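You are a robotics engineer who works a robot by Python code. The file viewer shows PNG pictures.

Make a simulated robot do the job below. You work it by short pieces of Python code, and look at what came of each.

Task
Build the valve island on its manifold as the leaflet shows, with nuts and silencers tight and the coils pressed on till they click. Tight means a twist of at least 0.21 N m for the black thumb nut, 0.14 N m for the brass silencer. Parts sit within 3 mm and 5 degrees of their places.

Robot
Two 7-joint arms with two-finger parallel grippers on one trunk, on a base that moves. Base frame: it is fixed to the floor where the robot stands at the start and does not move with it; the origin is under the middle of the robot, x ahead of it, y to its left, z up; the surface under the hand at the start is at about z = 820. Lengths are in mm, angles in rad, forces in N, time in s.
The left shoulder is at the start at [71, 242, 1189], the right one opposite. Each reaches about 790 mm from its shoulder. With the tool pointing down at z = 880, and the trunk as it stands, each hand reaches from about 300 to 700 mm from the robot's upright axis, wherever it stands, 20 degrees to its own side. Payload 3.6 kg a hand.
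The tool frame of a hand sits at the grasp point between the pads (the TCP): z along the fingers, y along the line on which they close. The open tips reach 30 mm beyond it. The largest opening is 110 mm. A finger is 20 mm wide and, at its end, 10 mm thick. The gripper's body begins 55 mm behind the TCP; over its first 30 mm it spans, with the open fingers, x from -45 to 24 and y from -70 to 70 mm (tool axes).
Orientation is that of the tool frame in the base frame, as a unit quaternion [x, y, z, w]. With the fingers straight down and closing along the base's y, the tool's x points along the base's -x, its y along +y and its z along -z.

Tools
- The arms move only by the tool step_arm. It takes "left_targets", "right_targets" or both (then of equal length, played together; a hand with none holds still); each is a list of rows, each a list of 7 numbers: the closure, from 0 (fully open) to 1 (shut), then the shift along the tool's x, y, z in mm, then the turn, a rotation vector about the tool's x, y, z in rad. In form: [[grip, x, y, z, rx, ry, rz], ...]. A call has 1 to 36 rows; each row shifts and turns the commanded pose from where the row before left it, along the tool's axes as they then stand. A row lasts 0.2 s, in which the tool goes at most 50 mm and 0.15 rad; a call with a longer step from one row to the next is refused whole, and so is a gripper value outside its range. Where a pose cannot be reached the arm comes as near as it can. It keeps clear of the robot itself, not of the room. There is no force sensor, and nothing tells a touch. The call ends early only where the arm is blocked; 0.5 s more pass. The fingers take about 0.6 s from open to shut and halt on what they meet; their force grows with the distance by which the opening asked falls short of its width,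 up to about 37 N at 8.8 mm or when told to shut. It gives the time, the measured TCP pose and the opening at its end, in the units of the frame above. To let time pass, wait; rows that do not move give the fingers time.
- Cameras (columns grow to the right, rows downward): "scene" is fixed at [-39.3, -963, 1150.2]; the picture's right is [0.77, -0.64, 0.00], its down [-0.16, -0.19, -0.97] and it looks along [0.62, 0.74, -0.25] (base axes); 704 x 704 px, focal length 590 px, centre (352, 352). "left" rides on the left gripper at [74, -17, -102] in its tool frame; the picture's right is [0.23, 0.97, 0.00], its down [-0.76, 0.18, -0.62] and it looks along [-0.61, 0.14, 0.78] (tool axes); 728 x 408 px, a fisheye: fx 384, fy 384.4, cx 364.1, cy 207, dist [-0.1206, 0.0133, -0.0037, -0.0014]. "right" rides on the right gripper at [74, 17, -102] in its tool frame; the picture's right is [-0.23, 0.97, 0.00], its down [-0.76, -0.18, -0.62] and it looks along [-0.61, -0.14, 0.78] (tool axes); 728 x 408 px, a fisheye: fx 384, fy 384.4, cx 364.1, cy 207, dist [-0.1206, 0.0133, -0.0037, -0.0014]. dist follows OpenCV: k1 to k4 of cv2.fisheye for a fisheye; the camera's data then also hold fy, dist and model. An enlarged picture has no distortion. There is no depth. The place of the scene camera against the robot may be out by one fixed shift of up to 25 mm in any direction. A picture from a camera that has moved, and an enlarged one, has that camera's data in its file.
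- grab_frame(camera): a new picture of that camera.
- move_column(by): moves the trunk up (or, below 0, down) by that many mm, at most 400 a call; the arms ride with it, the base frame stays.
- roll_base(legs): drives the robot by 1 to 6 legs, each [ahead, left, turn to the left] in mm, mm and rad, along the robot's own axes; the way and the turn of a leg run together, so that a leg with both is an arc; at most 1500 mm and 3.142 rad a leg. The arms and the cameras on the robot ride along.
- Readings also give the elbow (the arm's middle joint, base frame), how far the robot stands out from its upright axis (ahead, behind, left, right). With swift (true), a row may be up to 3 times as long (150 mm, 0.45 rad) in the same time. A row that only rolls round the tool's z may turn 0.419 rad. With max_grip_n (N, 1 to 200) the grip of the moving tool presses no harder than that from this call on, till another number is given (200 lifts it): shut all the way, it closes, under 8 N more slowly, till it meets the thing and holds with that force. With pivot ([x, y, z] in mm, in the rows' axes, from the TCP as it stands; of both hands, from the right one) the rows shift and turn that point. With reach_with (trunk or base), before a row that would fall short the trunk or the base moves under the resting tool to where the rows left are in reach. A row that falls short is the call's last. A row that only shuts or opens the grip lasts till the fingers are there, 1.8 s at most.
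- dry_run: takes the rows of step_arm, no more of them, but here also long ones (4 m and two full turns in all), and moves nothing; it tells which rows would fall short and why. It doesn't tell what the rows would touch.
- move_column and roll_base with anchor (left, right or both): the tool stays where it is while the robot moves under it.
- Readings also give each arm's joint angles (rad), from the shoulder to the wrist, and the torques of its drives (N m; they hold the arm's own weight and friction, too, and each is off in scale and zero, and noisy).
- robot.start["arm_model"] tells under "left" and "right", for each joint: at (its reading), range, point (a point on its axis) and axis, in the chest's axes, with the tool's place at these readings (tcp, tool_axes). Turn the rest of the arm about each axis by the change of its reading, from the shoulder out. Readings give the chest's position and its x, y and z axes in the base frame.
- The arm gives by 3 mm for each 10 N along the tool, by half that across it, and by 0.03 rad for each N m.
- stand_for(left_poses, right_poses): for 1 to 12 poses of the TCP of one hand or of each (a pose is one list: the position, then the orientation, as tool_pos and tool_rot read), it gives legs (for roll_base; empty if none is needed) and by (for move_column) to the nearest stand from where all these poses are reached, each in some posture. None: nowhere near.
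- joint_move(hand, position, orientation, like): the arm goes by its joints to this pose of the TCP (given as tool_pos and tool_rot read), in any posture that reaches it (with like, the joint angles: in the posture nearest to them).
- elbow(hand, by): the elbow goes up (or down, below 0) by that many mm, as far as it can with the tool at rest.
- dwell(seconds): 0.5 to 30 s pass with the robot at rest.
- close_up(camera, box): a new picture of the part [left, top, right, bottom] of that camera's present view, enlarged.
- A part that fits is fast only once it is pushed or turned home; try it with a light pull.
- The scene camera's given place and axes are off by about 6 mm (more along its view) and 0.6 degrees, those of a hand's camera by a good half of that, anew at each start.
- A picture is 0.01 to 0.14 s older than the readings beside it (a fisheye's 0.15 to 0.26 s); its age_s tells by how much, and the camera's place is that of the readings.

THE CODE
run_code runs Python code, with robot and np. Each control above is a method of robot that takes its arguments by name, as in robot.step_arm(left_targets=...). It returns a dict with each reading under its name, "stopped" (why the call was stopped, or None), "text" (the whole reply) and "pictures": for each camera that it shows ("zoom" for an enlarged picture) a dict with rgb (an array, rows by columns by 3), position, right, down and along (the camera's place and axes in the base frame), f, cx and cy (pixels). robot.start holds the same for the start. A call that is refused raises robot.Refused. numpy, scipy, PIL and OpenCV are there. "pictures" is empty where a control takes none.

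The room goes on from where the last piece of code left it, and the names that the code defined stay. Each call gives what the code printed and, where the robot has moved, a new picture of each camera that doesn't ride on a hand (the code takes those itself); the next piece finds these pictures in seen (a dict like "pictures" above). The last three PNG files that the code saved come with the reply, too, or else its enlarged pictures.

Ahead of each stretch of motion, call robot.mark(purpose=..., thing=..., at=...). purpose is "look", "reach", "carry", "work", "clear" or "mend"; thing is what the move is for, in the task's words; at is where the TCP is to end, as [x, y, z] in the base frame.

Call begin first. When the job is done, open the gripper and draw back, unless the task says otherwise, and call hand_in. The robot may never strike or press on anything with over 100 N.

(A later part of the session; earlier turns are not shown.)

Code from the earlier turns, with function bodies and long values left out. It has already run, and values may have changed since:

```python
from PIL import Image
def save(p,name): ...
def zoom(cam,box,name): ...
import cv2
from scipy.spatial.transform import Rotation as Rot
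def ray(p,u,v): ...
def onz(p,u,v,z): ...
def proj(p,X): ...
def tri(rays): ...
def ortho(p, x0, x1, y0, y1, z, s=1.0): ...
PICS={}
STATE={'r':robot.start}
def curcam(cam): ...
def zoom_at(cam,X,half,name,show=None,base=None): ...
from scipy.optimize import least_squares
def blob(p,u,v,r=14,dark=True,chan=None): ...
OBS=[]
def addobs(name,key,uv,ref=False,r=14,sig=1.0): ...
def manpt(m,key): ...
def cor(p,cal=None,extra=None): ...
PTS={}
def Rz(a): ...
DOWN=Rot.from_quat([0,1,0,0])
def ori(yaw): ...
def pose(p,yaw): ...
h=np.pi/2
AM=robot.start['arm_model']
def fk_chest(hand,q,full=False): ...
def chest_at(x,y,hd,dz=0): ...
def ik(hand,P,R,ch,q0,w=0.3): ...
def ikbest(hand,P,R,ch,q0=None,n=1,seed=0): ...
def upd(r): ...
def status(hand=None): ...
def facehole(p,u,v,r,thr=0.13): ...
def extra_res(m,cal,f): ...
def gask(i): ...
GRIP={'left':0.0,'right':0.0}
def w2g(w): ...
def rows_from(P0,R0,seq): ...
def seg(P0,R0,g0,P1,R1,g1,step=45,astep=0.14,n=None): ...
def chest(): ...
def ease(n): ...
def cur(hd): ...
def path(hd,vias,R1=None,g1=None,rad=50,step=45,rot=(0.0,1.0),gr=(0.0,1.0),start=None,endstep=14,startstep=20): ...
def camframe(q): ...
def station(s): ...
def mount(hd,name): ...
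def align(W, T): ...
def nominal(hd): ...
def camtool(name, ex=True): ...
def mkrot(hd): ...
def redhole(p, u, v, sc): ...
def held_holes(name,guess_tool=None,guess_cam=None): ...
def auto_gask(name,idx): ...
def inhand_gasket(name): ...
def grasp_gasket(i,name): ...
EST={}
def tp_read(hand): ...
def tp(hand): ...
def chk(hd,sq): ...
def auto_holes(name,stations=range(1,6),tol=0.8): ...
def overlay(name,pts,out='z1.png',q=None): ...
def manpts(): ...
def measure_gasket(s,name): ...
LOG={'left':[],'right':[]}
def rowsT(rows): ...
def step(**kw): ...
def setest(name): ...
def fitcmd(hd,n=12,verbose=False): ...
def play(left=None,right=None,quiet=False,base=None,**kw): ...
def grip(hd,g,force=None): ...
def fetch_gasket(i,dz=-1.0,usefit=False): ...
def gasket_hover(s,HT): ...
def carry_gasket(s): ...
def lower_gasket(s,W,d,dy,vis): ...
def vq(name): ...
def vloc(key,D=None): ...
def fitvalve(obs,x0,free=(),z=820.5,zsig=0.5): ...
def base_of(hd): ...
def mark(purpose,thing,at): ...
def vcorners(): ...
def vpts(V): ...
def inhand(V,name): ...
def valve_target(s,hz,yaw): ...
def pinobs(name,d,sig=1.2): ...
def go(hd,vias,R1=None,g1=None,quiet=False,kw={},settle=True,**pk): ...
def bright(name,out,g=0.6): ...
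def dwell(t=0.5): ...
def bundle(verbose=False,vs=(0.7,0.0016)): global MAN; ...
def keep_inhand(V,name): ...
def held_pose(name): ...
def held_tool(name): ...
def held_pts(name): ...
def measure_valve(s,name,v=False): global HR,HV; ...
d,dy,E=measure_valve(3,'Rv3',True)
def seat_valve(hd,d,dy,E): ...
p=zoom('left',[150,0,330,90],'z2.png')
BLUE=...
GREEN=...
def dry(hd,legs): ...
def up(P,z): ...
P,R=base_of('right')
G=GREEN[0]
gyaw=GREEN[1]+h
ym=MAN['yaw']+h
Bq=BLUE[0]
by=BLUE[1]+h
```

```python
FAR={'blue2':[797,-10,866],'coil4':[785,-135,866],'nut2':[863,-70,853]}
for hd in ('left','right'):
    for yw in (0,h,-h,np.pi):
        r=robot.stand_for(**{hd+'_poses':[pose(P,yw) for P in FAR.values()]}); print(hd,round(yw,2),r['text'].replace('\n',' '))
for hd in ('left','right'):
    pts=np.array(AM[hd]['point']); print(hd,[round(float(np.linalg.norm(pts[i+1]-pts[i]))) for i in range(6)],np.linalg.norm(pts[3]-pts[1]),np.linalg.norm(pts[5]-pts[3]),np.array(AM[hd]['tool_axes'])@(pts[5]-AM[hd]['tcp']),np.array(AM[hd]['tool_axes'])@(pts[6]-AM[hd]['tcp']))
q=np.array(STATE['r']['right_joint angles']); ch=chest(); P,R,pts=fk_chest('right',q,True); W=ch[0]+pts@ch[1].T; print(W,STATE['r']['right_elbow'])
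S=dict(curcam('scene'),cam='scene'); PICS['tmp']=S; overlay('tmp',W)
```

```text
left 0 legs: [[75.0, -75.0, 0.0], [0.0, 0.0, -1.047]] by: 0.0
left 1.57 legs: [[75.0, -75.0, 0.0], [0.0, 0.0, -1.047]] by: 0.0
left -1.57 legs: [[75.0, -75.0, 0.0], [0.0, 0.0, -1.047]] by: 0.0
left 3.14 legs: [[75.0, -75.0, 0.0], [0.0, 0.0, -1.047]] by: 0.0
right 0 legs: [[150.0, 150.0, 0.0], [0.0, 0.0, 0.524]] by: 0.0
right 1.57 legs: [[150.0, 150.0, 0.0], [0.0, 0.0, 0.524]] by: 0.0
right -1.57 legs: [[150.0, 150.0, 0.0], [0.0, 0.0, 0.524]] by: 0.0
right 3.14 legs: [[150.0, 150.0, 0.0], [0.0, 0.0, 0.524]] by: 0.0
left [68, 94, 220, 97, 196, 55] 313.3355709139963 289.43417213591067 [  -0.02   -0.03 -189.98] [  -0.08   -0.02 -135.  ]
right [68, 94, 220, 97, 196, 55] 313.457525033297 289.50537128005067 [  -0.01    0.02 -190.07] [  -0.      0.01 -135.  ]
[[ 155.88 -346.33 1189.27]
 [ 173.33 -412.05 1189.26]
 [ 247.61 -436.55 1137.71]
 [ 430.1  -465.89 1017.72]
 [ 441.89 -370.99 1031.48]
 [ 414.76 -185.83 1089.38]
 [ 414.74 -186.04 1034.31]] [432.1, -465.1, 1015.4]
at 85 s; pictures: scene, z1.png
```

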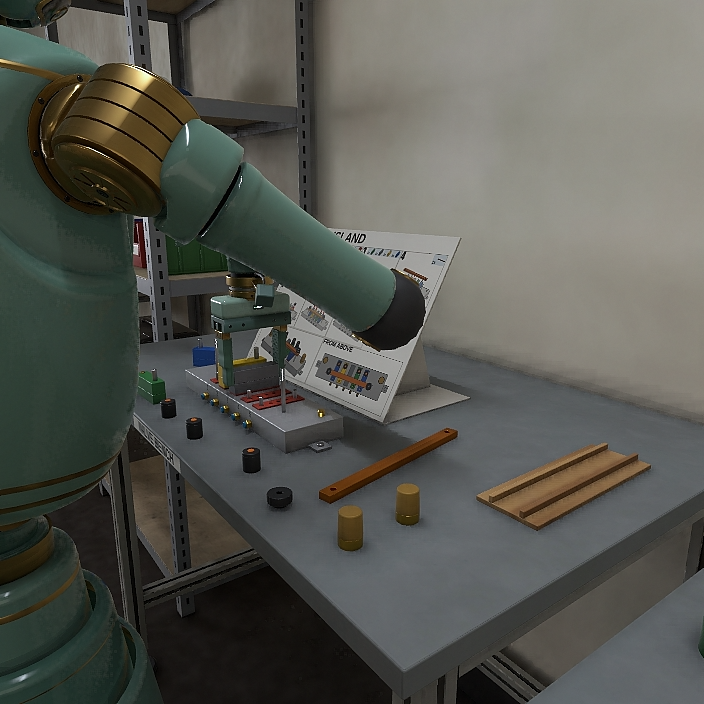

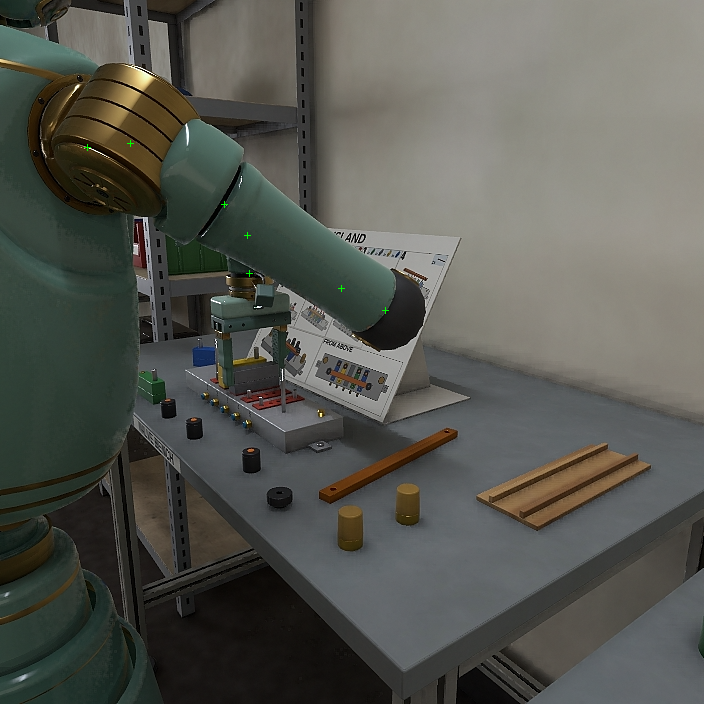

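```python
def fkw(hd,q,ch):
    P,R,pts=fk_chest(hd,q,True); return ch[0]+ch[1]@P,ch[1]@R,ch[0]+pts@ch[1].T
def jac(hd,q,ch):
    m=AM[hd]; T=np.eye(4); ax=[];pt=[]
    for i in range(7):
        a=np.array(m['axis'][i]);a=a/np.linalg.norm(a); p=np.array(m['point'][i])
        ax.append(ch[1]@T[:3,:3]@a); pt.append(ch[0]+ch[1]@(T[:3,:3]@p+T[:3,3]))
        R=cv2.Rodrigues(a*(q[i]-m['at'][i]))[0]; Ti=np.eye(4);Ti[:3,:3]=R;Ti[:3,3]=p-R@p; T=T@Ti
    P=ch[0]+ch[1]@(T[:3,:3]@np.array(m['tcp'])+T[:3,3]); R=ch[1]@T[:3,:3]@np.array(m['tool_axes']).T
    J=np.array([np.r_[np.cross(a,P-p)/1000,a] for a,p in zip(ax,pt)]).T
    return P,R,J,np.array(pt)
def sim(hd,q,seq,ch,Wt=np.ones(7),kn=0.0,sub=3):
    q=np.array(q,float); rg=np.array(AM[hd]['range']); mid=rg.mean(1); half=(rg[:,1]-rg[:,0])/2; out=[]
    P0,R0,_,_=jac(hd,q,ch); R0=Rot.from_matrix(R0)
    for Pn,Rn,_ in seq:
        rv=(Rn*R0.inv()).as_rotvec()
        for t in np.arange(1,sub+1)/sub:
            Pt=P0+(Pn-P0)*t; Rt=(Rot.from_rotvec(rv*t)*R0).as_matrix()
            for it in range(3):
                P,R,J,pts=jac(hd,q,ch); e=np.r_[(Pt-P)/1000,cv2.Rodrigues(Rt@R.T)[0].ravel()]
                Wi=np.diag(1/Wt); Jp=Wi@J.T@np.linalg.inv(J@Wi@J.T+1e-6*np.eye(6))
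                dq=Jp@e
                if it==0 and kn: dq+=(np.eye(7)-Jp@J)@(-kn/sub*(q-mid)/half**2)
                q=np.clip(q+dq,rg[:,0],rg[:,1])
            P,R,J,pts=jac(hd,q,ch); out.append((q.copy(),pts,np.linalg.norm(P-Pt),P,R))
        P0,R0=Pn,Rn
    return out
ch=chest()
def mk(q,vias,yaw,**k):
    P,R,_=fkw('right',q,ch); return path('right',vias,ori(yaw),0,start=(P,Rot.from_matrix(R),0),**k)
cases=[]
q=[1.06,0.35,-1.23,2.0,1.95,-2.4,1.13]; cases.append((q,mk(q,[[418,-147,972],[455,-330,972],[440,-560,950],[337,-638,915],[337,-638,863]],1.735,rad=[35,100,100,25],rot=(0.15,0.8)),[0.63,2.06,-1.49,2.25,1.49,-0.68,-0.95]))
q=cases[-1][2]; cases.append((q,mk(q,[[337,-638,925],[450,-560,960],[462,-370,980],[416,-186,980],[416,-186,914]],1.508,rad=[25,100,80,35],rot=(0.1,0.8)),[1.1,0.48,-1.22,2.14,2.04,-2.4,1.15]))
q=[0.417,2.484,-0.124,2.241,2.861,-1.478,0.752]; cases.append((q,mk(q,[[477,-634,913]],-0.038),[0.391,1.902,-0.827,1.955,1.998,-1.098,0.752]))
q=[0.33,1.78,-0.86,1.9,1.84,-1.03,0.79]; cases.append((q,mk(q,[[475,-634,922],[440,-400,975],[422,-112,975],[422,-112,901]],1.507,rad=[40,150,45],rot=(0.06,0.85)),[1.07,0.24,-1.22,1.89,1.94,-2.43,1.12]))
q=[1.01,0.23,-1.2,1.87,1.87,-2.43,1.09]; cases.append((q,mk(q,[[421,-112,972],[450,-420,972],[522,-633,930],[522,-633,864]],-0.04,rad=[35,150,35],rot=(0.12,0.85)),[0.76,1.61,-1.08,1.74,1.88,-1.31,0.83]))
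q=[0.92,0.73,-1.15,2.29,1.85,-2.27,0.94]; cases.append((q,mk(q,[[411,-261,972],[480,-480,972],[671,-467,945]],-0.062,rad=[35,100],rot=(0.14,0.72)),[1.24,0.97,-1.,1.37,1.98,-2.07,1.33]))
for kn in (0,0.02,0.1):
    print('kn',kn)
    for q,sq,qe in cases:
        o=sim('right',q,sq,ch,kn=kn); print('  ',o[-1][0]-np.array(qe),o[-1][1][3]-fkw('right',qe,ch)[2][3])
```

```text
kn 0
   [-0.01 -0.    0.02  0.01 -0.01 -0.    0.02] [ 1.93  0.07 -0.2 ]
   [-2.25  2.09  2.28  0.01 -0.18  1.09 -0.34] [ 33.2  -20.86 219.97]
   [-0.16  0.04  0.09 -0.01  0.02  0.09 -0.03] [12.18  7.9  14.01]
   [-0.16 -0.09  0.19 -0.01  0.16 -0.41  0.21] [-31.88  17.04 -36.82]
   [ 0.03 -0.01 -0.02 -0.01  0.   -0.   -0.01] [ 2.14  0.77 -3.46]
   [-0.   -0.01  0.   -0.01 -0.01 -0.    0.  ] [ 1.88  3.07 -1.63]
kn 0.02
   [ 0.03 -0.01 -0.01  0.01 -0.   -0.02  0.02] [-2.37 -1.29 -3.11]
   [-2.25  2.09  2.28  0.01 -0.18  1.09 -0.34] [ 33.2  -20.87 219.95]
   [-0.13  0.03  0.08 -0.01  0.01  0.07 -0.02] [ 9.9   6.07 10.67]
   [-0.14 -0.08  0.17 -0.01  0.13 -0.34  0.17] [-27.61  14.88 -32.6 ]
   [ 0.05 -0.01 -0.05 -0.01  0.   -0.   -0.01] [ 2.04  0.74 -3.65]
   [ 0.   -0.01 -0.01 -0.01 -0.01  0.   -0.  ] [ 1.95  2.76 -0.66]
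kn 0.1
   [ 0.13 -0.01 -0.07  0.01  0.01 -0.08  0.01] [-13.41  -4.5  -11.05]
   [-2.25  2.09  2.28  0.01 -0.18  1.09 -0.34] [ 33.21 -20.91 219.88]
   [-0.03 -0.    0.02 -0.01 -0.01  0.01  0.  ] [3.17 0.92 0.24]
   [-0.05 -0.03  0.07 -0.01  0.04 -0.12  0.05] [ -9.58   6.57 -12.35]
   [ 0.11 -0.01 -0.11 -0.01  0.   -0.01 -0.01] [ 1.85  0.69 -4.07]
   [ 0.01 -0.01 -0.02 -0.01 -0.    0.02 -0.01] [2.09 2.17 1.26]
at 85 s; pictures: none, as the robot has not moved
```

```python
def sim(hd,q,seq,ch,kn=0.12,sub=2):
    q=np.array(q,float); rg=np.array(AM[hd]['range']); mid=rg.mean(1); half=(rg[:,1]-rg[:,0])/2; out=[]
    P0,R0,_,_=jac(hd,q,ch); R0=Rot.from_matrix(R0)
    for Pn,Rn,_ in seq:
        rv=(Rn*R0.inv()).as_rotvec()
        for t in np.arange(1,sub+1)/sub:
            Pt=P0+(Pn-P0)*t; Rt=(Rot.from_rotvec(rv*t)*R0).as_matrix()
            for it in range(3):
                P,R,J,pts=jac(hd,q,ch); e=np.r_[(Pt-P)/1000,cv2.Rodrigues(Rt@R.T)[0].ravel()]
                Jp=J.T@np.linalg.inv(J@J.T+1e-6*np.eye(6)); dq=Jp@e
                if it==0:
                    u=(q-mid)/half; dq+=(np.eye(7)-Jp@J)@(-kn/sub*np.sign(u)*np.clip(np.abs(u)-0.65,0,1)*4)
                q=np.clip(q+dq,rg[:,0],rg[:,1])
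            P,R,J,pts=jac(hd,q,ch); out.append((q.copy(),pts,np.linalg.norm(P-Pt),P,R))
        P0,R0=Pn,Rn
    return out
for q,sq,qe in cases:
    o=sim('right',q,sq,ch); print('  ',o[-1][0]-np.array(qe),o[-1][1][3]-fkw('right',qe,ch)[2][3])
LF=np.array([[523,-366,822],[535,56,822],[682.5,52,1086],[673,-369,1086.]])
def d_rect(X,o,u,v):
    a=np.clip((X-o)@u/(u@u),0,1); b=np.clip((X-o)@v/(v@v),0,1)
    return np.linalg.norm(X-(o+a[:,None]*u+b[:,None]*v),axis=1)
def d_box(X,lo,hi): return np.linalg.norm(np.maximum(0,np.maximum(np.array(lo)-X,X-np.array(hi))),axis=1)
WALLX=925.
def dist_obs(X):
    d={'leaf':d_rect(X,LF[0],LF[1]-LF[0],(LF[3]-LF[0]+LF[2]-LF[1])/2)-3,
       'fin':np.minimum(d_box(X,[620,-286,820],[712,-26,900]),d_box(X,[620,-286,820],[680,-26,1010])),
       'wall':WALLX+0.062*(X[:,1]+70)-X[:,0],'shelf':d_box(X,[465,362,0],[950,1400,2200]),
       'man':d_box(X,[360,-360,820],[470,-10,922]),'table':np.where(X[:,0]>230,X[:,2]-865,1e3)}
    return d
def spheres(hd,pts,P,R):
    S=[]
    for t in np.linspace(0,1,6): S.append((pts[1]+(pts[3]-pts[1])*t,52))
    for t in np.linspace(0.15,1,7): S.append((pts[3]+(pts[5]-pts[3])*t,45))
    S.append((pts[5],56))
    sg=1 if hd=='right' else -1
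    for l,r in [([0,0,-150],48),([0,0,-120],48),([-10,40,-85],36),([-10,-40,-85],36),([-10,0,-85],36),([80,19*sg,-112],28)]: S.append((P+R@np.array(l,float),r))
    return np.array([s[0] for s in S]),np.array([s[1] for s in S])
def clearance(hd,pts,P,R,arm_only=('man','table')):
    C,r=spheres(hd,pts,P,R); d=dist_obs(C); best=(1e9,None)
    for k,v in d.items():
        v=v-r
        if k in arm_only: v=v[:14]
        i=np.argmin(v)
        if v[i]<best[0]: best=(float(v[i]),k+str(i))
    return best
def simrep(hd,q,seq,ch):
    o=sim(hd,q,seq,ch); rg=np.array(AM[hd]['range'])
    c=[clearance(hd,p,P,R) for _,p,_,P,R in o]; i=int(np.argmin([t[0] for t in c]))
    mg=min(np.minimum(t[0]-rg[:,0],rg[:,1]-t[0]).min() for t in o)
    print('  sim: clear %.0f %s at %d/%d'%(c[i][0],c[i][1],i,len(o)),'err %.1f'%max(t[2] for t in o),'margin %.2f'%mg,'q end',o[-1][0],'elbow',o[-1][1][3]); return o
def qnow(hd): return np.array(STATE['r'][hd+'_joint angles'])
P,R=base_of('right')
sq=path('right',[up(P,975),up(G,975),up(G,863)],ori(gyaw),0,rad=35,rot=(0.2,0.8)); o=simrep('right',qnow('right'),sq,chest())
sq=path('right',[up(G,980),up(station(4),980),up(station(4),898)],ori(ym),0,rad=35,rot=(0.2,0.8),start=sq[-1]); o=simrep('right',o[-1][0],sq,chest())
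```

```text
[ 0.41  0.   -0.24  0.01  0.04 -0.24 -0.  ] [-42.09 -10.7  -35.22]
   [ 0.16  0.04 -0.18 -0.01 -0.09  0.26 -0.11] [18.88 -4.75 39.21]
   [ 0.07 -0.03 -0.05 -0.01 -0.02 -0.04  0.03] [ -2.91  -3.42 -10.01]
   [ 0.12  0.03 -0.11 -0.01 -0.03  0.18 -0.06] [18.06 -2.76 29.17]
   [ 0.4  -0.02 -0.39 -0.01  0.   -0.01 -0.01] [ 0.98  0.45 -5.91]
   [ 0.14  0.03 -0.23 -0.01  0.03  0.14 -0.05] [ 3.83 -2.69 22.11]
  sim: clear 84 man13 at 31/32 err 0.0 margin 0.27 q end [ 1.54 -0.13 -1.87  1.73  1.82 -1.59  2.65] elbow [ 445.68 -269.42 1128.13]
  sim: clear 96 man13 at 0/34 err 0.0 margin 0.25 q end [ 1.39  0.65 -1.59  2.21  1.83 -1.89  0.92] elbow [ 458.88 -508.32 1102.96]
at 85 s; pictures: none, as the robot has not moved
```

```python
_sim=sim
def simrep(hd,q,seq,ch,kns=(0.0,0.08)):
    rg=np.array(AM[hd]['range'])
    for kn in kns:
        o=_sim(hd,q,seq,ch,kn=kn)
        c=[clearance(hd,p,P,R) for _,p,_,P,R in o]; i=int(np.argmin([t[0] for t in c]))
        mg=min(np.minimum(t[0]-rg[:,0],rg[:,1]-t[0]).min() for t in o)
        print('  sim %.2f: clear %.0f %s at %d/%d'%(kn,c[i][0],c[i][1],i,len(o)),'err %.1f'%max(t[2] for t in o),'margin %.2f'%mg,'q end',o[-1][0],'elbow',o[-1][1][3])
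    return o
sq=path('right',[up(P,975),up(G,975),up(G,863)],ori(gyaw),0,rad=35,rot=(0.2,0.8)); o=simrep('right',qnow('right'),sq,chest())
def ikclear(hd,P,R,ch,q0,want=35,wm=1.0):
    rg=np.array(AM[hd]['range']); mid=rg.mean(1); half=(rg[:,1]-rg[:,0])/2
    def f(q):
        p,r,pts=fkw(hd,q,ch); C,rr=spheres(hd,pts,p,r); d=dist_obs(C)
        pen=np.r_[np.minimum(0,d['leaf']-rr-want),np.minimum(0,d['shelf']-rr-want),np.minimum(0,(d['man']-rr)[:14]-want)]
        return np.r_[(p-P)*3,600*cv2.Rodrigues(r@R.T)[0].ravel(),wm*3*((q-mid)/half)**5,0.15*pen]
    s=least_squares(f,np.clip(q0,rg[:,0]+1e-3,rg[:,1]-1e-3),bounds=(rg[:,0],rg[:,1]),max_nfev=40)
    p,r,pts=fkw(hd,s.x,ch); C,rr=spheres(hd,pts,p,r); d=dist_obs(C)
    return dict(q=s.x,err=np.linalg.norm(s.fun[:6])/3,mg=np.minimum(s.x-rg[:,0],rg[:,1]-s.x).min(),leaf=(d['leaf']-rr).min(),el=pts[3],cost=s.cost)
def show(n,o): print('   %-8s err %4.0f mg %.2f leaf %4.0f'%(n,o['err'],o['mg'],o['leaf']),o['q'],o['el'].round())
for st in [(90,-60,-1.05,0),(90,-60,-1.3,0),(90,-60,-1.3,120),(90,-100,-1.1,150),(90,0,-1.3,150)]:
    ch=chest_at(*st); print(st,'shoulder',ch[0]+ch[1]@np.array(AM['left']['point'][1]))
    for n,Pq,yw in [('blue2',FAR['blue2'],0.3),('coil4',FAR['coil4'],h),('nut2',FAR['nut2'],h),('st5',up(station(5),898),ym),('stud2',[397,-296,935],ym)]:
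        show(n,min([ikclear('left',np.array(Pq,float),ori(yw).as_matrix(),ch,q0) for q0 in ([1.5,1.5,-2,1.3,-1.8,1.2,-1],[2.3,0.9,-2,1.3,-1.8,1.2,-1])],key=lambda o:o['cost']))
```

```text
sim 0.00: clear 84 man13 at 31/32 err 0.0 margin 0.23 q end [ 1.34 -0.09 -1.7   1.73  1.78 -1.87  2.71] elbow [ 434.98 -285.34 1072.02]
  sim 0.08: clear 84 man13 at 31/32 err 0.0 margin 0.28 q end [ 1.5  -0.12 -1.84  1.73  1.81 -1.64  2.66] elbow [ 444.8  -273.08 1116.82]
(90, -60, -1.05, 0) shoulder [ 334.51   -2.31 1189.44]
   blue2    err    0 mg 0.60 leaf   22 [-0.28  1.92 -0.53  1.49 -1.18  0.83 -2.4 ] [ 624.   94. 1263.]
   coil4    err    0 mg 0.00 leaf    6 [ 2.14  1.33 -2.57  1.45 -1.7   1.19 -0.84] [ 640.   67. 1204.]
   nut2     err    0 mg 0.00 leaf   18 [ 1.95  1.27 -2.57  1.02 -1.35  1.15 -1.29] [ 644.   48. 1190.]
   st5      err    0 mg 0.17 leaf   40 [ 1.67  0.84 -1.93  2.34 -2.33  1.57  0.5 ] [ 634.  -94. 1169.]
   stud2    err    0 mg 0.24 leaf   67 [ 1.77  0.73 -1.87  2.27 -2.19  1.6   0.49] [ 622. -127. 1194.]
(90, -60, -1.3, 0) shoulder [ 341.18  -64.6  1189.44]
   blue2    err    0 mg 0.29 leaf   27 [ 0.31  1.98 -1.43  1.5  -0.76  0.66 -2.71] [ 625.   27. 1286.]
   coil4    err    0 mg 0.64 leaf   24 [-0.    1.93 -0.87  1.56 -1.13  0.76 -0.96] [ 639.  -15. 1275.]
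   nut2     err    0 mg 0.84 leaf   31 [ 0.33  1.73 -1.13  1.1  -1.13  1.02 -1.39] [ 644.   11. 1214.]
   st5      err    8 mg 0.00 leaf   34 [ 1.66  1.2  -2.    2.51 -2.41  1.57  0.57] [ 649. -122. 1170.]
   stud2    err    0 mg 0.02 leaf   44 [ 1.69  1.11 -1.84  2.5  -2.32  1.69  0.56] [ 642. -151. 1178.]
(90, -60, -1.3, 120) shoulder [ 341.18  -64.6  1309.44]
   blue2    err    0 mg 0.32 leaf   33 [ 0.6   1.63 -1.74  1.23 -0.79  0.57 -2.69] [ 643.   20. 1299.]
   coil4    err    0 mg 0.81 leaf   26 [ 0.95  1.53 -1.75  1.28 -1.44  0.77 -0.88] [ 647.   -7. 1276.]
   nut2     err    0 mg 0.63 leaf   35 [ 0.71  1.35 -1.68  0.67 -0.9   0.94 -1.57] [ 641.  -33. 1225.]
   st5      err    0 mg 0.15 leaf   90 [ 1.26  1.08 -1.99  2.28 -2.71  1.36  0.7 ] [ 634. -136. 1224.]
   stud2    err    0 mg 0.22 leaf  109 [ 1.42  1.01 -1.99  2.29 -2.57  1.43  0.69] [ 629. -169. 1243.]
(90, -100, -1.1, 150) shoulder [ 337.09  -54.61 1339.44]
   blue2    err    0 mg 0.44 leaf   27 [ 0.93  1.44 -1.88  1.1  -1.15  0.69 -2.56] [ 629.   46. 1285.]
   coil4    err    0 mg 0.41 leaf   25 [ 1.32  1.26 -2.16  1.14 -1.38  0.76 -0.93] [ 642.  -16. 1278.]
   nut2     err    1 mg 0.23 leaf   11 [ 0.94  0.99 -2.04  0.26 -0.77  1.09 -1.76] [ 615.  -58. 1194.]
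   st5      err    0 mg 0.15 leaf  103 [ 1.28  0.87 -2.07  2.17 -2.71  1.31  0.66] [ 623. -128. 1234.]
   stud2    err    0 mg 0.28 leaf  125 [ 1.42  0.78 -2.07  2.19 -2.59  1.37  0.67] [ 619. -163. 1256.]
(90, 0, -1.3, 150) shoulder [ 341.18   -4.6  1339.44]
   blue2    err    0 mg 0.56 leaf   32 [ 0.41  1.5  -1.4   1.14 -1.1   0.65 -2.44] [ 644.   60. 1291.]
   coil4    err    0 mg 0.53 leaf   26 [ 1.18  1.32 -2.03  1.1  -1.33  0.77 -0.87] [ 648.   -6. 1276.]
   nut2     err    1 mg 0.24 leaf   13 [ 0.83  1.05 -1.98  0.27 -0.7   1.08 -1.67] [ 618.  -35. 1195.]
   st5      err    0 mg 0.31 leaf  105 [ 1.29  0.92 -1.99  2.03 -2.55  1.25  0.66] [ 614. -124. 1242.]
   stud2    err    0 mg 0.42 leaf  134 [ 1.41  0.85 -1.97  2.03 -2.44  1.33  0.63] [ 607. -151. 1261.]
at 85 s; pictures: none, as the robot has not moved
```

```python
def go(hd,vias,R1=None,g1=None,quiet=False,kw={},settle=1,check=True,**pk):
    b=base_of(hd)
    sq=path(hd,vias,R1,g1,start=(b[0],b[1],GRIP[hd]),**pk); sq=sq+[sq[-1]]*settle
    assert len(sq)<=36,len(sq)
    t=robot.dry_run(**{hd+'_targets':rows_from(*b,sq)})['text']
    if 'every row' not in t: raise RuntimeError(t)
    r=play(**{hd:sq},base={hd:b},quiet=quiet,**kw)
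    if not quiet: print('elbow',r[hd+'_elbow'],'rows',len(sq))
    return r
P,R=base_of('right')
mark('clear','grey valve',up(P,965)); grip('right',w2g(92))
mark('reach','green valve',up(G,863))
go('right',[up(P,972),up(G,955),up(G,863)],ori(gyaw),w2g(94),rad=35,rot=(0.18,0.8),endstep=10)
p=zoom_at('right',G+[0,0,25],150,'Rgn'); setest('Rgn'); overlay('Rgn',vpts(GREEN))
```

```text
right t 85.3 [ 416.  -186.1  896.3] yaw 1.509 tilt 0.0057 0.0027 w 91.8 q [ 1.04  0.47 -1.22  2.11  1.97 -2.39  1.11] tau [11.61 -0.05  6.87  3.71 -0.02  0.07 -0.18]
right err [ 1.66 -1.54 -2.  ] [-2.    2.    3.79] mrad
right t 89.0 [312.4 -26.1 861. ] yaw 0.002 tilt 0.0020 -0.0020 w 93.0 q [ 1.31 -0.08 -1.68  1.74  1.78 -1.9   2.71] tau [12.13 -2.56  7.74  3.06 -0.03  0.07 -0.11]
elbow [434.1, -288.9, 1064.2] rows 17
at 89 s; pictures: scene, z1.png
```

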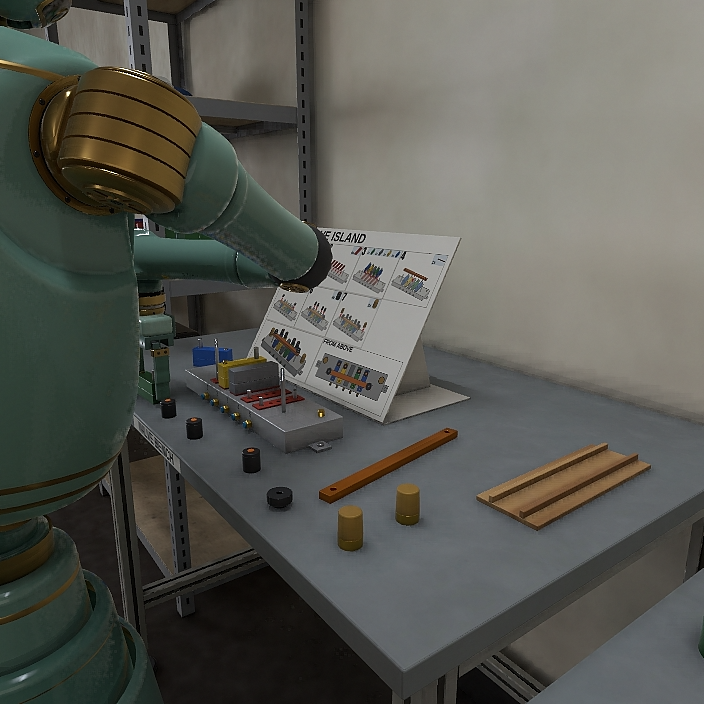

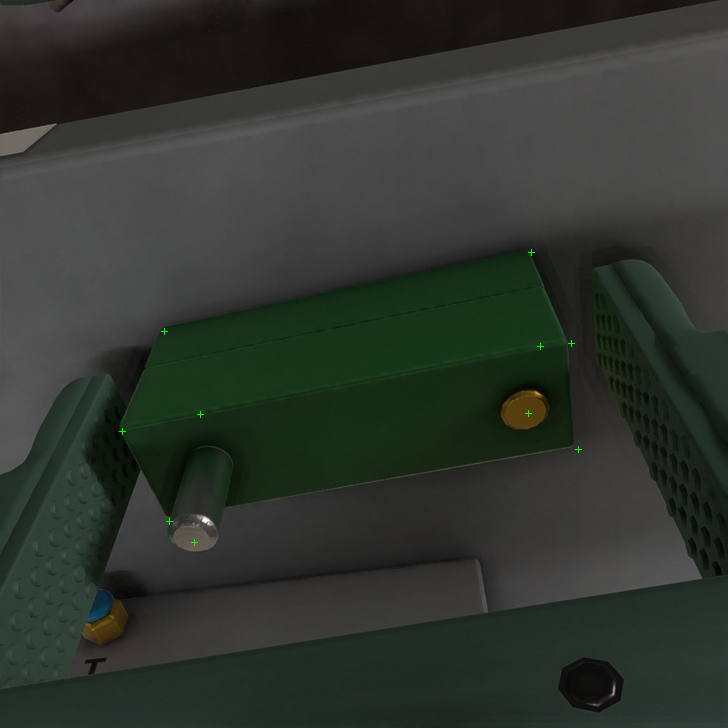

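```python
grip('right',1.0,25)
p=zoom_at('right',G+[0,0,25],130,'Rgn2'); setest('Rgn2')
def enh(name,out='z1.png',lo=5,k=2.5):
    Image.fromarray(np.clip((np.asarray(PICS[name]['rgb']).astype(float)-lo)*k,0,255).astype(np.uint8)).save(out)
enh('Rgn2')
```

```text
right t 90.1 [312.1 -25.3 861.1] yaw 0.002 tilt 0.0040 -0.0020 w 75.8 q [ 1.31 -0.08 -1.68  1.74  1.78 -1.9   2.71] tau [12.71 -3.51  7.78  2.57  0.04  0.04 -0.08]
at 90 s; pictures: scene, z1.png
```

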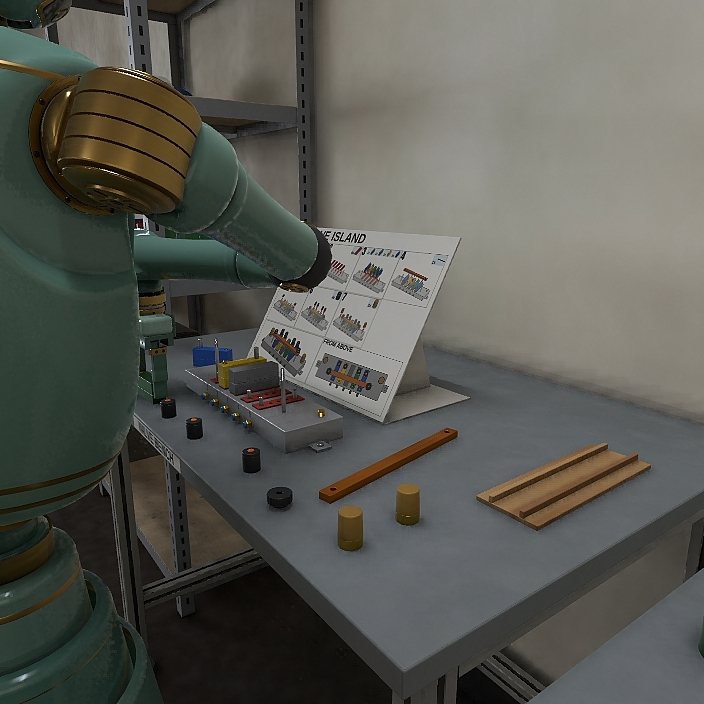

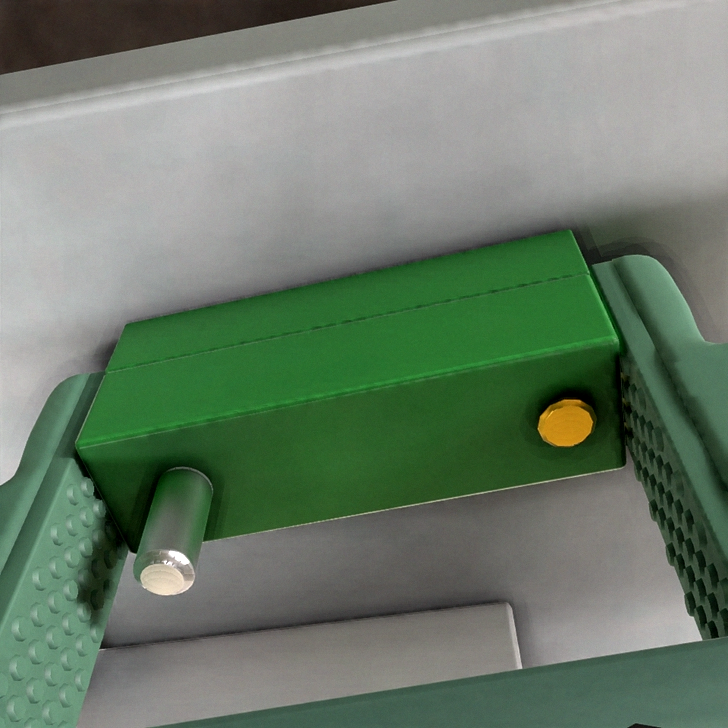

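```python
A=fitvalve([('Rgn2',(-1,-1,1),(618,338)),('Rgn2',(1,-1,1),(75,446)),('Rgn2',(1,1,1),(131,553)),('Rgn2',(-1,1,1),(626,467)),('Rgn2',(-1,-1,0),(571,228)),('Rgn2',(1,-1,0),(126,323)),('Rgn2','stem',(162,579)),('Rgn2','btn',(566.5,424))],[311,-25,-1.57],(),zsig=10)
keep_inhand(A,'Rgn2'); HV,HR=held_tool('Rgn2'); print(HV,HR.apply([1,0,0]))
Ph,Rh=valve_target(4,MAN['ph']+3.5,h); P,R=base_of('right')
mark('carry','green valve',valve_target(4,3,h)[0])
go('right',[up(P,980),up(Ph,980),Ph],Rh,rad=[35,35],rot=(0.15,0.8),endstep=6)
p=zoom_at('right',station(4)+[0,-15,25],185,'Rv4'); overlay('Rv4',manpts()+held_pts('Rv4'))
```

```text
pose [311.47 -24.59] yaw -1.5737 z 821.35 {} res [ 0.24 -0.05 -1.02 -1.41  0.61  1.39  1.23  0.17 -0.16  1.42  1.07  1.41 -1.   -1.16 -0.63 -1.08  0.13]
[ 0.32 -0.25 39.9 ] [ 0.01 -1.    0.01]
right err [-0.71  0.63 -1.33] [ 1.37 -1.46  5.99] mrad
right t 93.8 [ 412.8 -221.8  910.3] yaw 1.514 tilt -0.0015 -0.0014 w 75.8 q [ 1.01  0.58 -1.15  2.23  2.04 -2.45  1.14] tau [11.46  1.27  6.53  3.51  0.03  0.06 -0.09]
elbow [423.7, -501.1, 1021.2] rows 17
at 94 s; pictures: scene, z1.png
```

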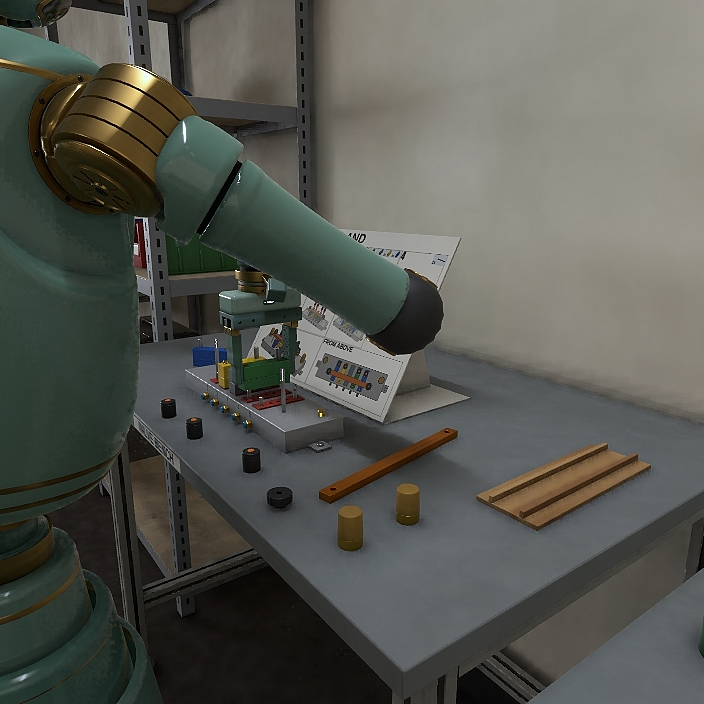

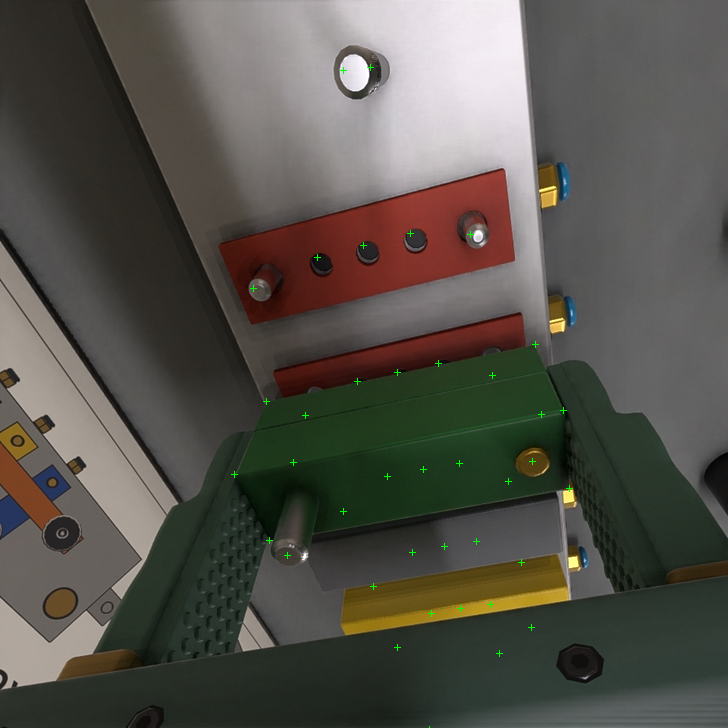

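```python
pinobs('Rv4',{(5,-1):(478,237),(5,1):(259,290),('s',-1):(353.5,73)})
d,dy,E=measure_valve(4,'Rv4')
assert np.hypot(*d[:2])<2.2
seat_valve('right',d,dy,E)
zoom_at('scene',station(4)+[0,0,20],58,'S_tmp','z2.png');
```

```text
shift [  0.72  -1.58 -18.97] yaw 0.0011 tilt [ 3.85 -5.74] EX [ 0.98 -0.51 -0.44] E [-0.87  1.59  0.22] HV [ 0.53 -0.35 39.97]
right err [0.22 0.07 1.05] [-1.73 -4.57  2.46] mrad
right t 95.0 [ 413.9 -223.   896.1] yaw 1.511 tilt 0.0013 -0.0043 w 75.8 q [ 0.95  0.58 -1.13  2.22  1.97 -2.44  1.09] tau [11.22  0.63  5.54  2.75 -0.04  0.04 -0.1 ]
at 95 s; pictures: scene, z1.png, z2.png
```

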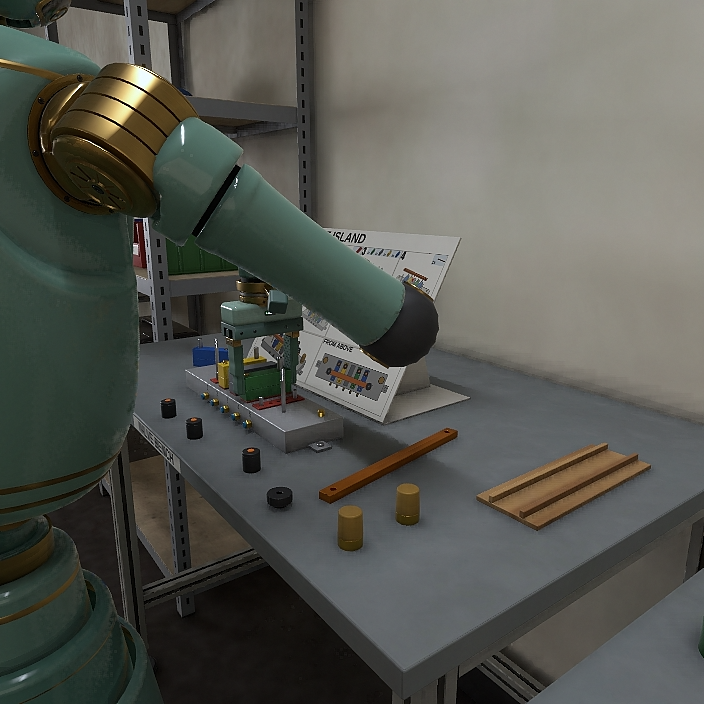

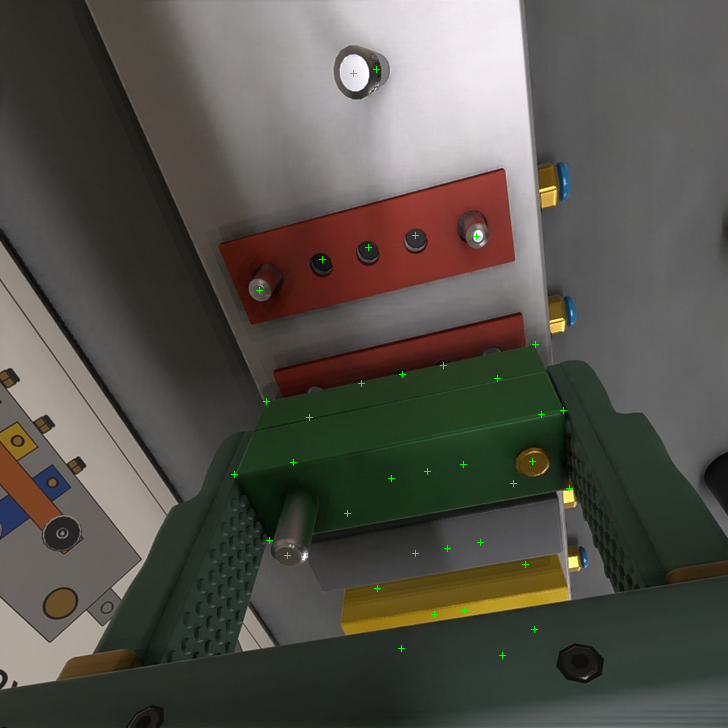

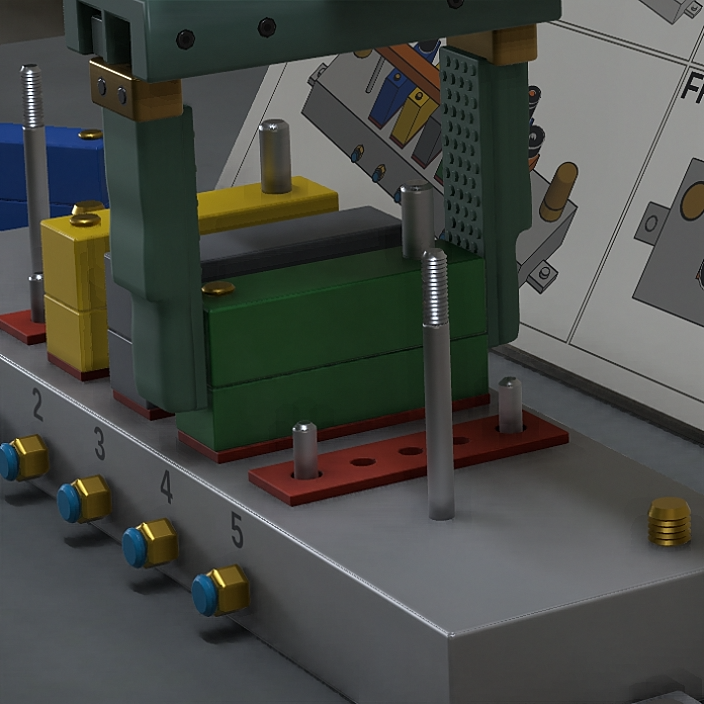

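```python
P,R=base_of('right')
mark('clear','green valve',[410,-520,1060]); grip('right',w2g(92))
bR=base_of('right'); bL=(camtool('L3',False)[0],camtool('L3',False)[1])
Bq=BLUE[0]; by=BLUE[1]+h; yl=(bL[1]*DOWN.inv()).as_euler('ZYX')[0]; print(yl,by)
sl=path('left',[[445,150,1000],up(Bq,935)],by-yl,w2g(94),start=(bL[0],bL[1],0),rad=60); sl+=[sl[-1]]
sr=path('right',[up(P,985),[460,-380,1010],[430,-560,1040]],ori(1.0),w2g(92),start=(bR[0],bR[1],GRIP['right']),rad=[35,100],rot=(0.2,1.0))
print(len(sl),len(sr)); simrep('left',qnow('left'),sl,chest()); simrep('right',qnow('right'),sr,chest())
print(robot.dry_run(left_targets=rows_from(*bL,sl),right_targets=rows_from(*bR,sr+[sr[-1]]*(len(sl)-len(sr))))['text'])
```

```text
right t 95.6 [ 413.6 -223.8  894.6] yaw 1.511 tilt 0.0041 -0.0044 w 92.0 q [ 0.95  0.58 -1.14  2.21  1.97 -2.44  1.09] tau [10.5   0.77  6.51  3.75  0.02  0.1  -0.15]
0.5967973871896513 3.748702888488593
25 11
  sim 0.00: clear 95 leaf16 at 48/50 err 0.0 margin 0.51 q end [ 1.71  0.62 -1.76  1.74 -2.11  1.65  0.98] elbow [ 272.14  277.3  1181.  ]
  sim 0.08: clear 95 leaf16 at 47/50 err 0.0 margin 0.52 q end [ 1.64  0.62 -1.68  1.74 -2.18  1.72  0.94] elbow [ 269.91  278.54 1166.54]
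  sim 0.00: clear 87 man8 at 0/22 err 0.0 margin 0.12 q end [ 0.98  1.98 -0.87  2.3   2.29 -1.68  0.17] elbow [ 187.94 -713.17 1271.95]
  sim 0.08: clear 89 man8 at 0/22 err 0.0 margin 0.12 q end [ 1.24  1.91 -1.04  2.3   2.32 -1.84  0.27] elbow [ 189.11 -720.31 1239.03]
every row is in reach
at 96 s; pictures: scene
```

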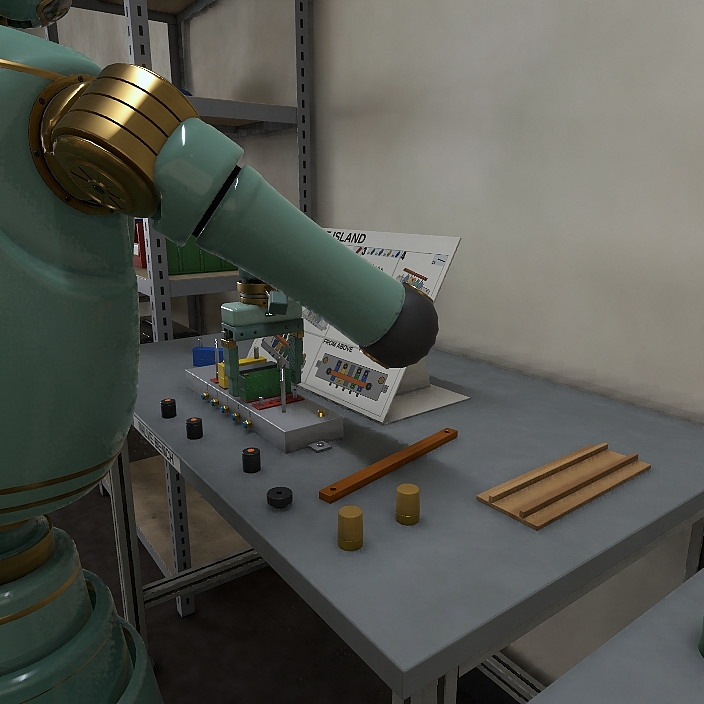

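```python
EST['left']=(STATE['r']['time'],bL[0],bL[1])
mark('reach','blue valve',up(Bq,863))
play(left=sl,right=sr,base={'left':bL,'right':bR})
p=zoom_at('left',Bq+[0,0,25],120,'Lb1'); setest('Lb1'); overlay('Lb1',vpts(BLUE))
p=zoom('left',[0,0,728,408]);
```

```text
left err [-1.07  4.41  0.1 ] [-1.62  1.22  0.33] mrad
left t 101.5 [476.3  85.2 935.1] yaw -2.534 tilt -0.0025 0.0013 w 94.1 q [ 1.7   0.63 -1.75  1.74 -2.12  1.66  0.97] tau [15.75  1.49  7.79  1.44  0.03  0.02 -0.12]
right err [-0.9 -0.4  0.2] [-2.55 -3.67 -1.15] mrad
right t 101.5 [ 429.1 -560.4 1040.2] yaw 0.999 tilt 0.0002 -0.0045 w 92.0 q [ 1.05  1.97 -0.91  2.31  2.29 -1.71  0.19] tau [ 2.69  7.19  7.01 -1.25  0.06 -0.02 -0.14]
Traceback (most recent call last):
  File "code76", line 6, in <module>
    p=zoom('left',[0,0,728,408]);
TypeError: zoom() missing 1 required positional argument: 'name'
at 101 s; pictures: scene, z1.png
```

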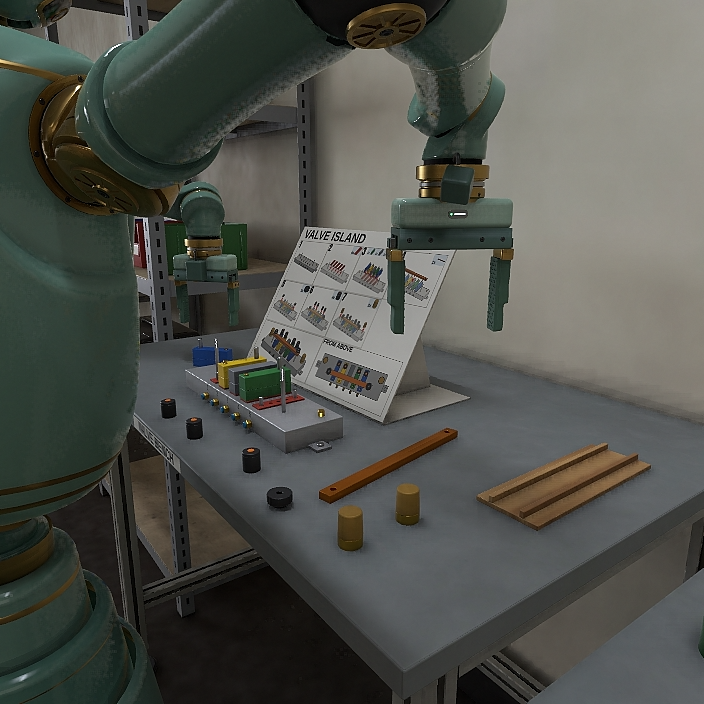

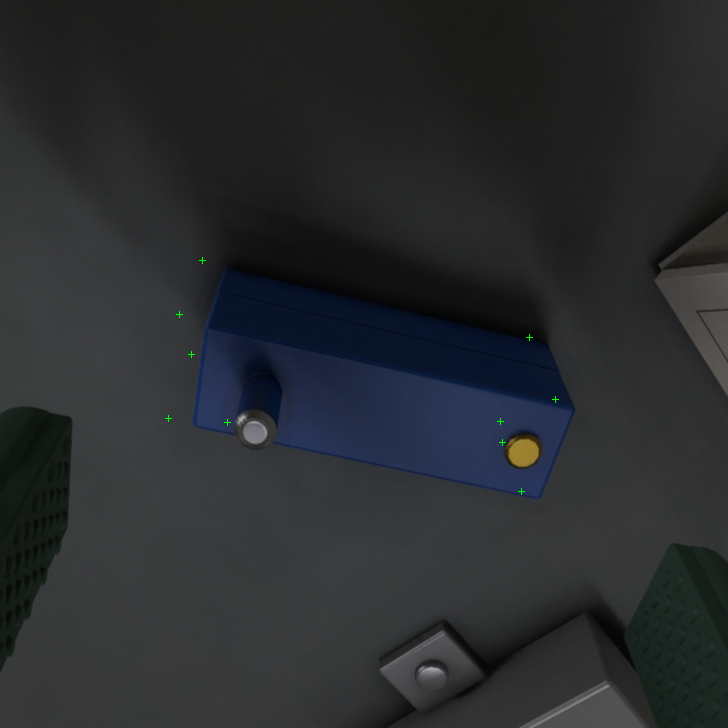

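```python
def freeobs(key,X0,d,sig=1.2):
    k=('f',)+key; PTS.setdefault(k,np.array(X0,float))
    for name,uv in d.items(): OBS.append((name,k,np.array(uv,float),sig))
V=dict(zip(vcorners(),vpts(BLUE)))
freeobs(('b1','stem',0),V['stem'],{'S_man':(42,91),'L3':(480,314),'Lb1':(256,432.5),'S_blue':(416,169)})
freeobs(('b1','btn',0),V['btn'],{'S_man':(193,152.5),'L3':(285,254),'Lb1':(523,451.5),'R1_man':(669.5,631)})
freeobs(('b1','c',1),V[(-1,1,1)],{'L3':(251,197),'Lb1':(540,499)},2)
freeobs(('b1','c',2),V[(1,1,1)],{'L3':(545,272),'Lb1':(193,427)},2)
freeobs(('b1','c',3),V[(1,-1,1)],{'L3':(541,358),'Lb1':(206,327)},2)
freeobs(('b1','c',4),V[(-1,-1,1)],{'L3':(262,291),'Lb1':(574,407)},2)
bundle(True); print(EX['L3'],EX['Lb1'],[PTS[k] for k in PTS if k[1]=='b1'])
BLUE=fitvalve([('Lb1',(-1,1,1),(540,499)),('Lb1',(1,1,1),(193,427)),('Lb1',(1,-1,1),(206,327)),('Lb1',(-1,-1,1),(574,407)),('Lb1',(1,-1,0),(227,269)),('Lb1','stem',(256,432.5)),('Lb1','btn',(523,451.5))],[477,81,2.18],(),z=820.7,zsig=1)
setest('Lb1'); print(fitcmd('left',verbose=True)[0])
```

```text
{'x': (416.37, 0.35), 'y': (-185.56, 0.35), 'z': (852.69, 1.96), 'yaw': (-0.0648, 0.0012), 'pitch': (37.99, 0.03), 'hs': (13.0, 0.02), 'ps': (27.99, 0.05), 'ph': (15.52, 0.13), 'so': (112.05, 0.18), 'sh': (63.88, 0.23), 'sx': (-12.06, 0.14), 'nx': (30.0, 50.0), 'ny': (150.0, 50.0), 'nh': (12.0, 50.0)}
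left [-2.85 -0.15 -2.82] [-0.38  3.44  6.45] sd [0.88 1.43 1.68] [2.85 2.47 1.78]
right [ 1.08 -2.71  0.04] [ 3.49 -0.71  7.1 ] sd [0.41 1.28 1.54] [1.51 1.31 1.3 ]
scene [ 4.78  2.92 14.86] [-0.44 -2.66 -1.26] sd [1.04 2.1  0.88] [1.04 1.23 1.03]
[ 0.15 -0.3  -0.16 -0.    0.   -0.  ] [-0.24  0.69  0.25  0.    0.   -0.  ] [array([463.63,  99.46, 875.49]), array([494.85,  54.51, 858.64]), array([490.6 ,  41.74, 856.64]), array([447.83, 103.98, 856.96]), array([465.19, 115.97, 857.4 ]), array([507.99,  54.27, 856.63])]
pose [477.56  78.43] yaw 2.1758 z 819.72 {} res [ 0.1   0.    0.42  0.02  0.68 -1.36  1.89  1.29 -1.67  1.48 -1.07 -0.05 -0.4  -0.91 -1.46]
[[   0.14   -2.06    0.2    -1.35    0.36    0.45  421.46  187.84 1080.05]
 [  -0.06    0.92   -0.09   -2.21   -0.7    -1.57  477.17   83.94  934.59]]
[477.23  83.02 934.68]
at 101 s; pictures: none, as the robot has not moved
```

```python
LOG['left'][0]['free']=False
Bq=BLUE[0]; by=BLUE[1]+h
mark('reach','blue valve',up(Bq,863))
go('left',[up(Bq,900),up(Bq,863)],ori(by),w2g(94),rad=20,settle=0)
p=zoom_at('left',Bq+[0,0,25],150,'Lb2'); overlay('Lb2',vpts(BLUE))
```

```text
left err [0.14 2.57 0.6 ] [-2.51  1.31  2.4 ] mrad
left t 102.6 [477.7  81.  863.6] yaw -2.534 tilt -0.0025 0.0013 w 94.1 q [ 1.55  0.58 -1.78  1.66 -2.19  1.53  1.01] tau [15.34  1.68  7.84  2.33  0.01 -0.06  0.06]
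elbow [275.5, 269.5, 1139.9] rows 3
at 103 s; pictures: scene, z1.png
```

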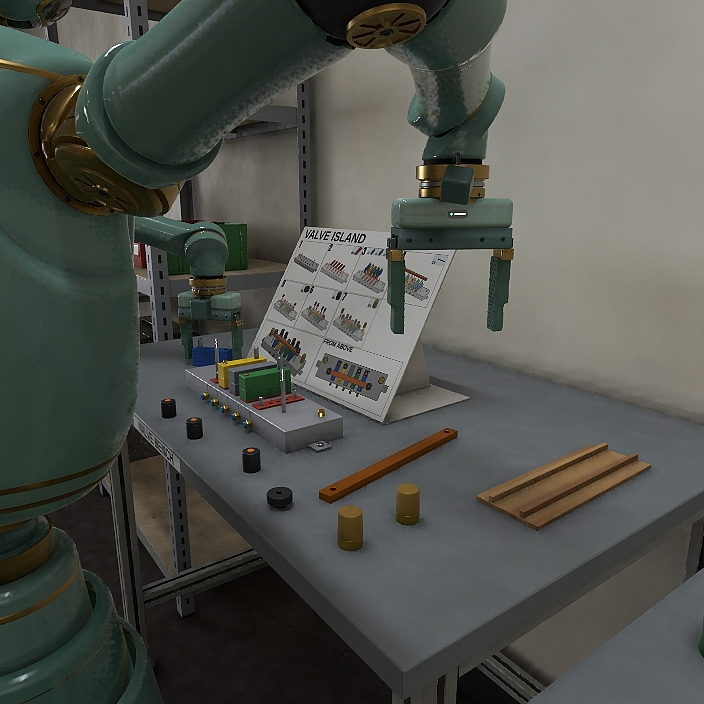

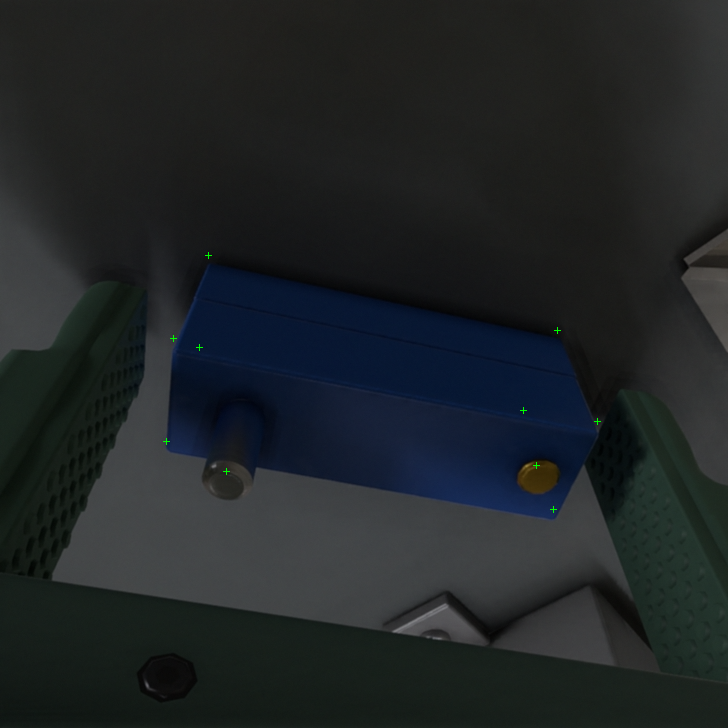

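```python
grip('left',1.0,25)
p=zoom_at('left',Bq+[0,0,25],130,'Lb3'); setest('Lb3'); enh('Lb3',lo=0,k=3)
zoom_at('scene',Bq+[0,0,30],58,'S_tmp','z2.png');
```

```text
left t 104.0 [477.3  81.  863.6] yaw -2.534 tilt -0.0025 0.0013 w 75.6 q [ 1.55  0.58 -1.78  1.66 -2.19  1.54  1.01] tau [14.4   1.45  7.3   2.36  0.06 -0.15  0.  ]
at 104 s; pictures: scene, z1.png, z2.png
```

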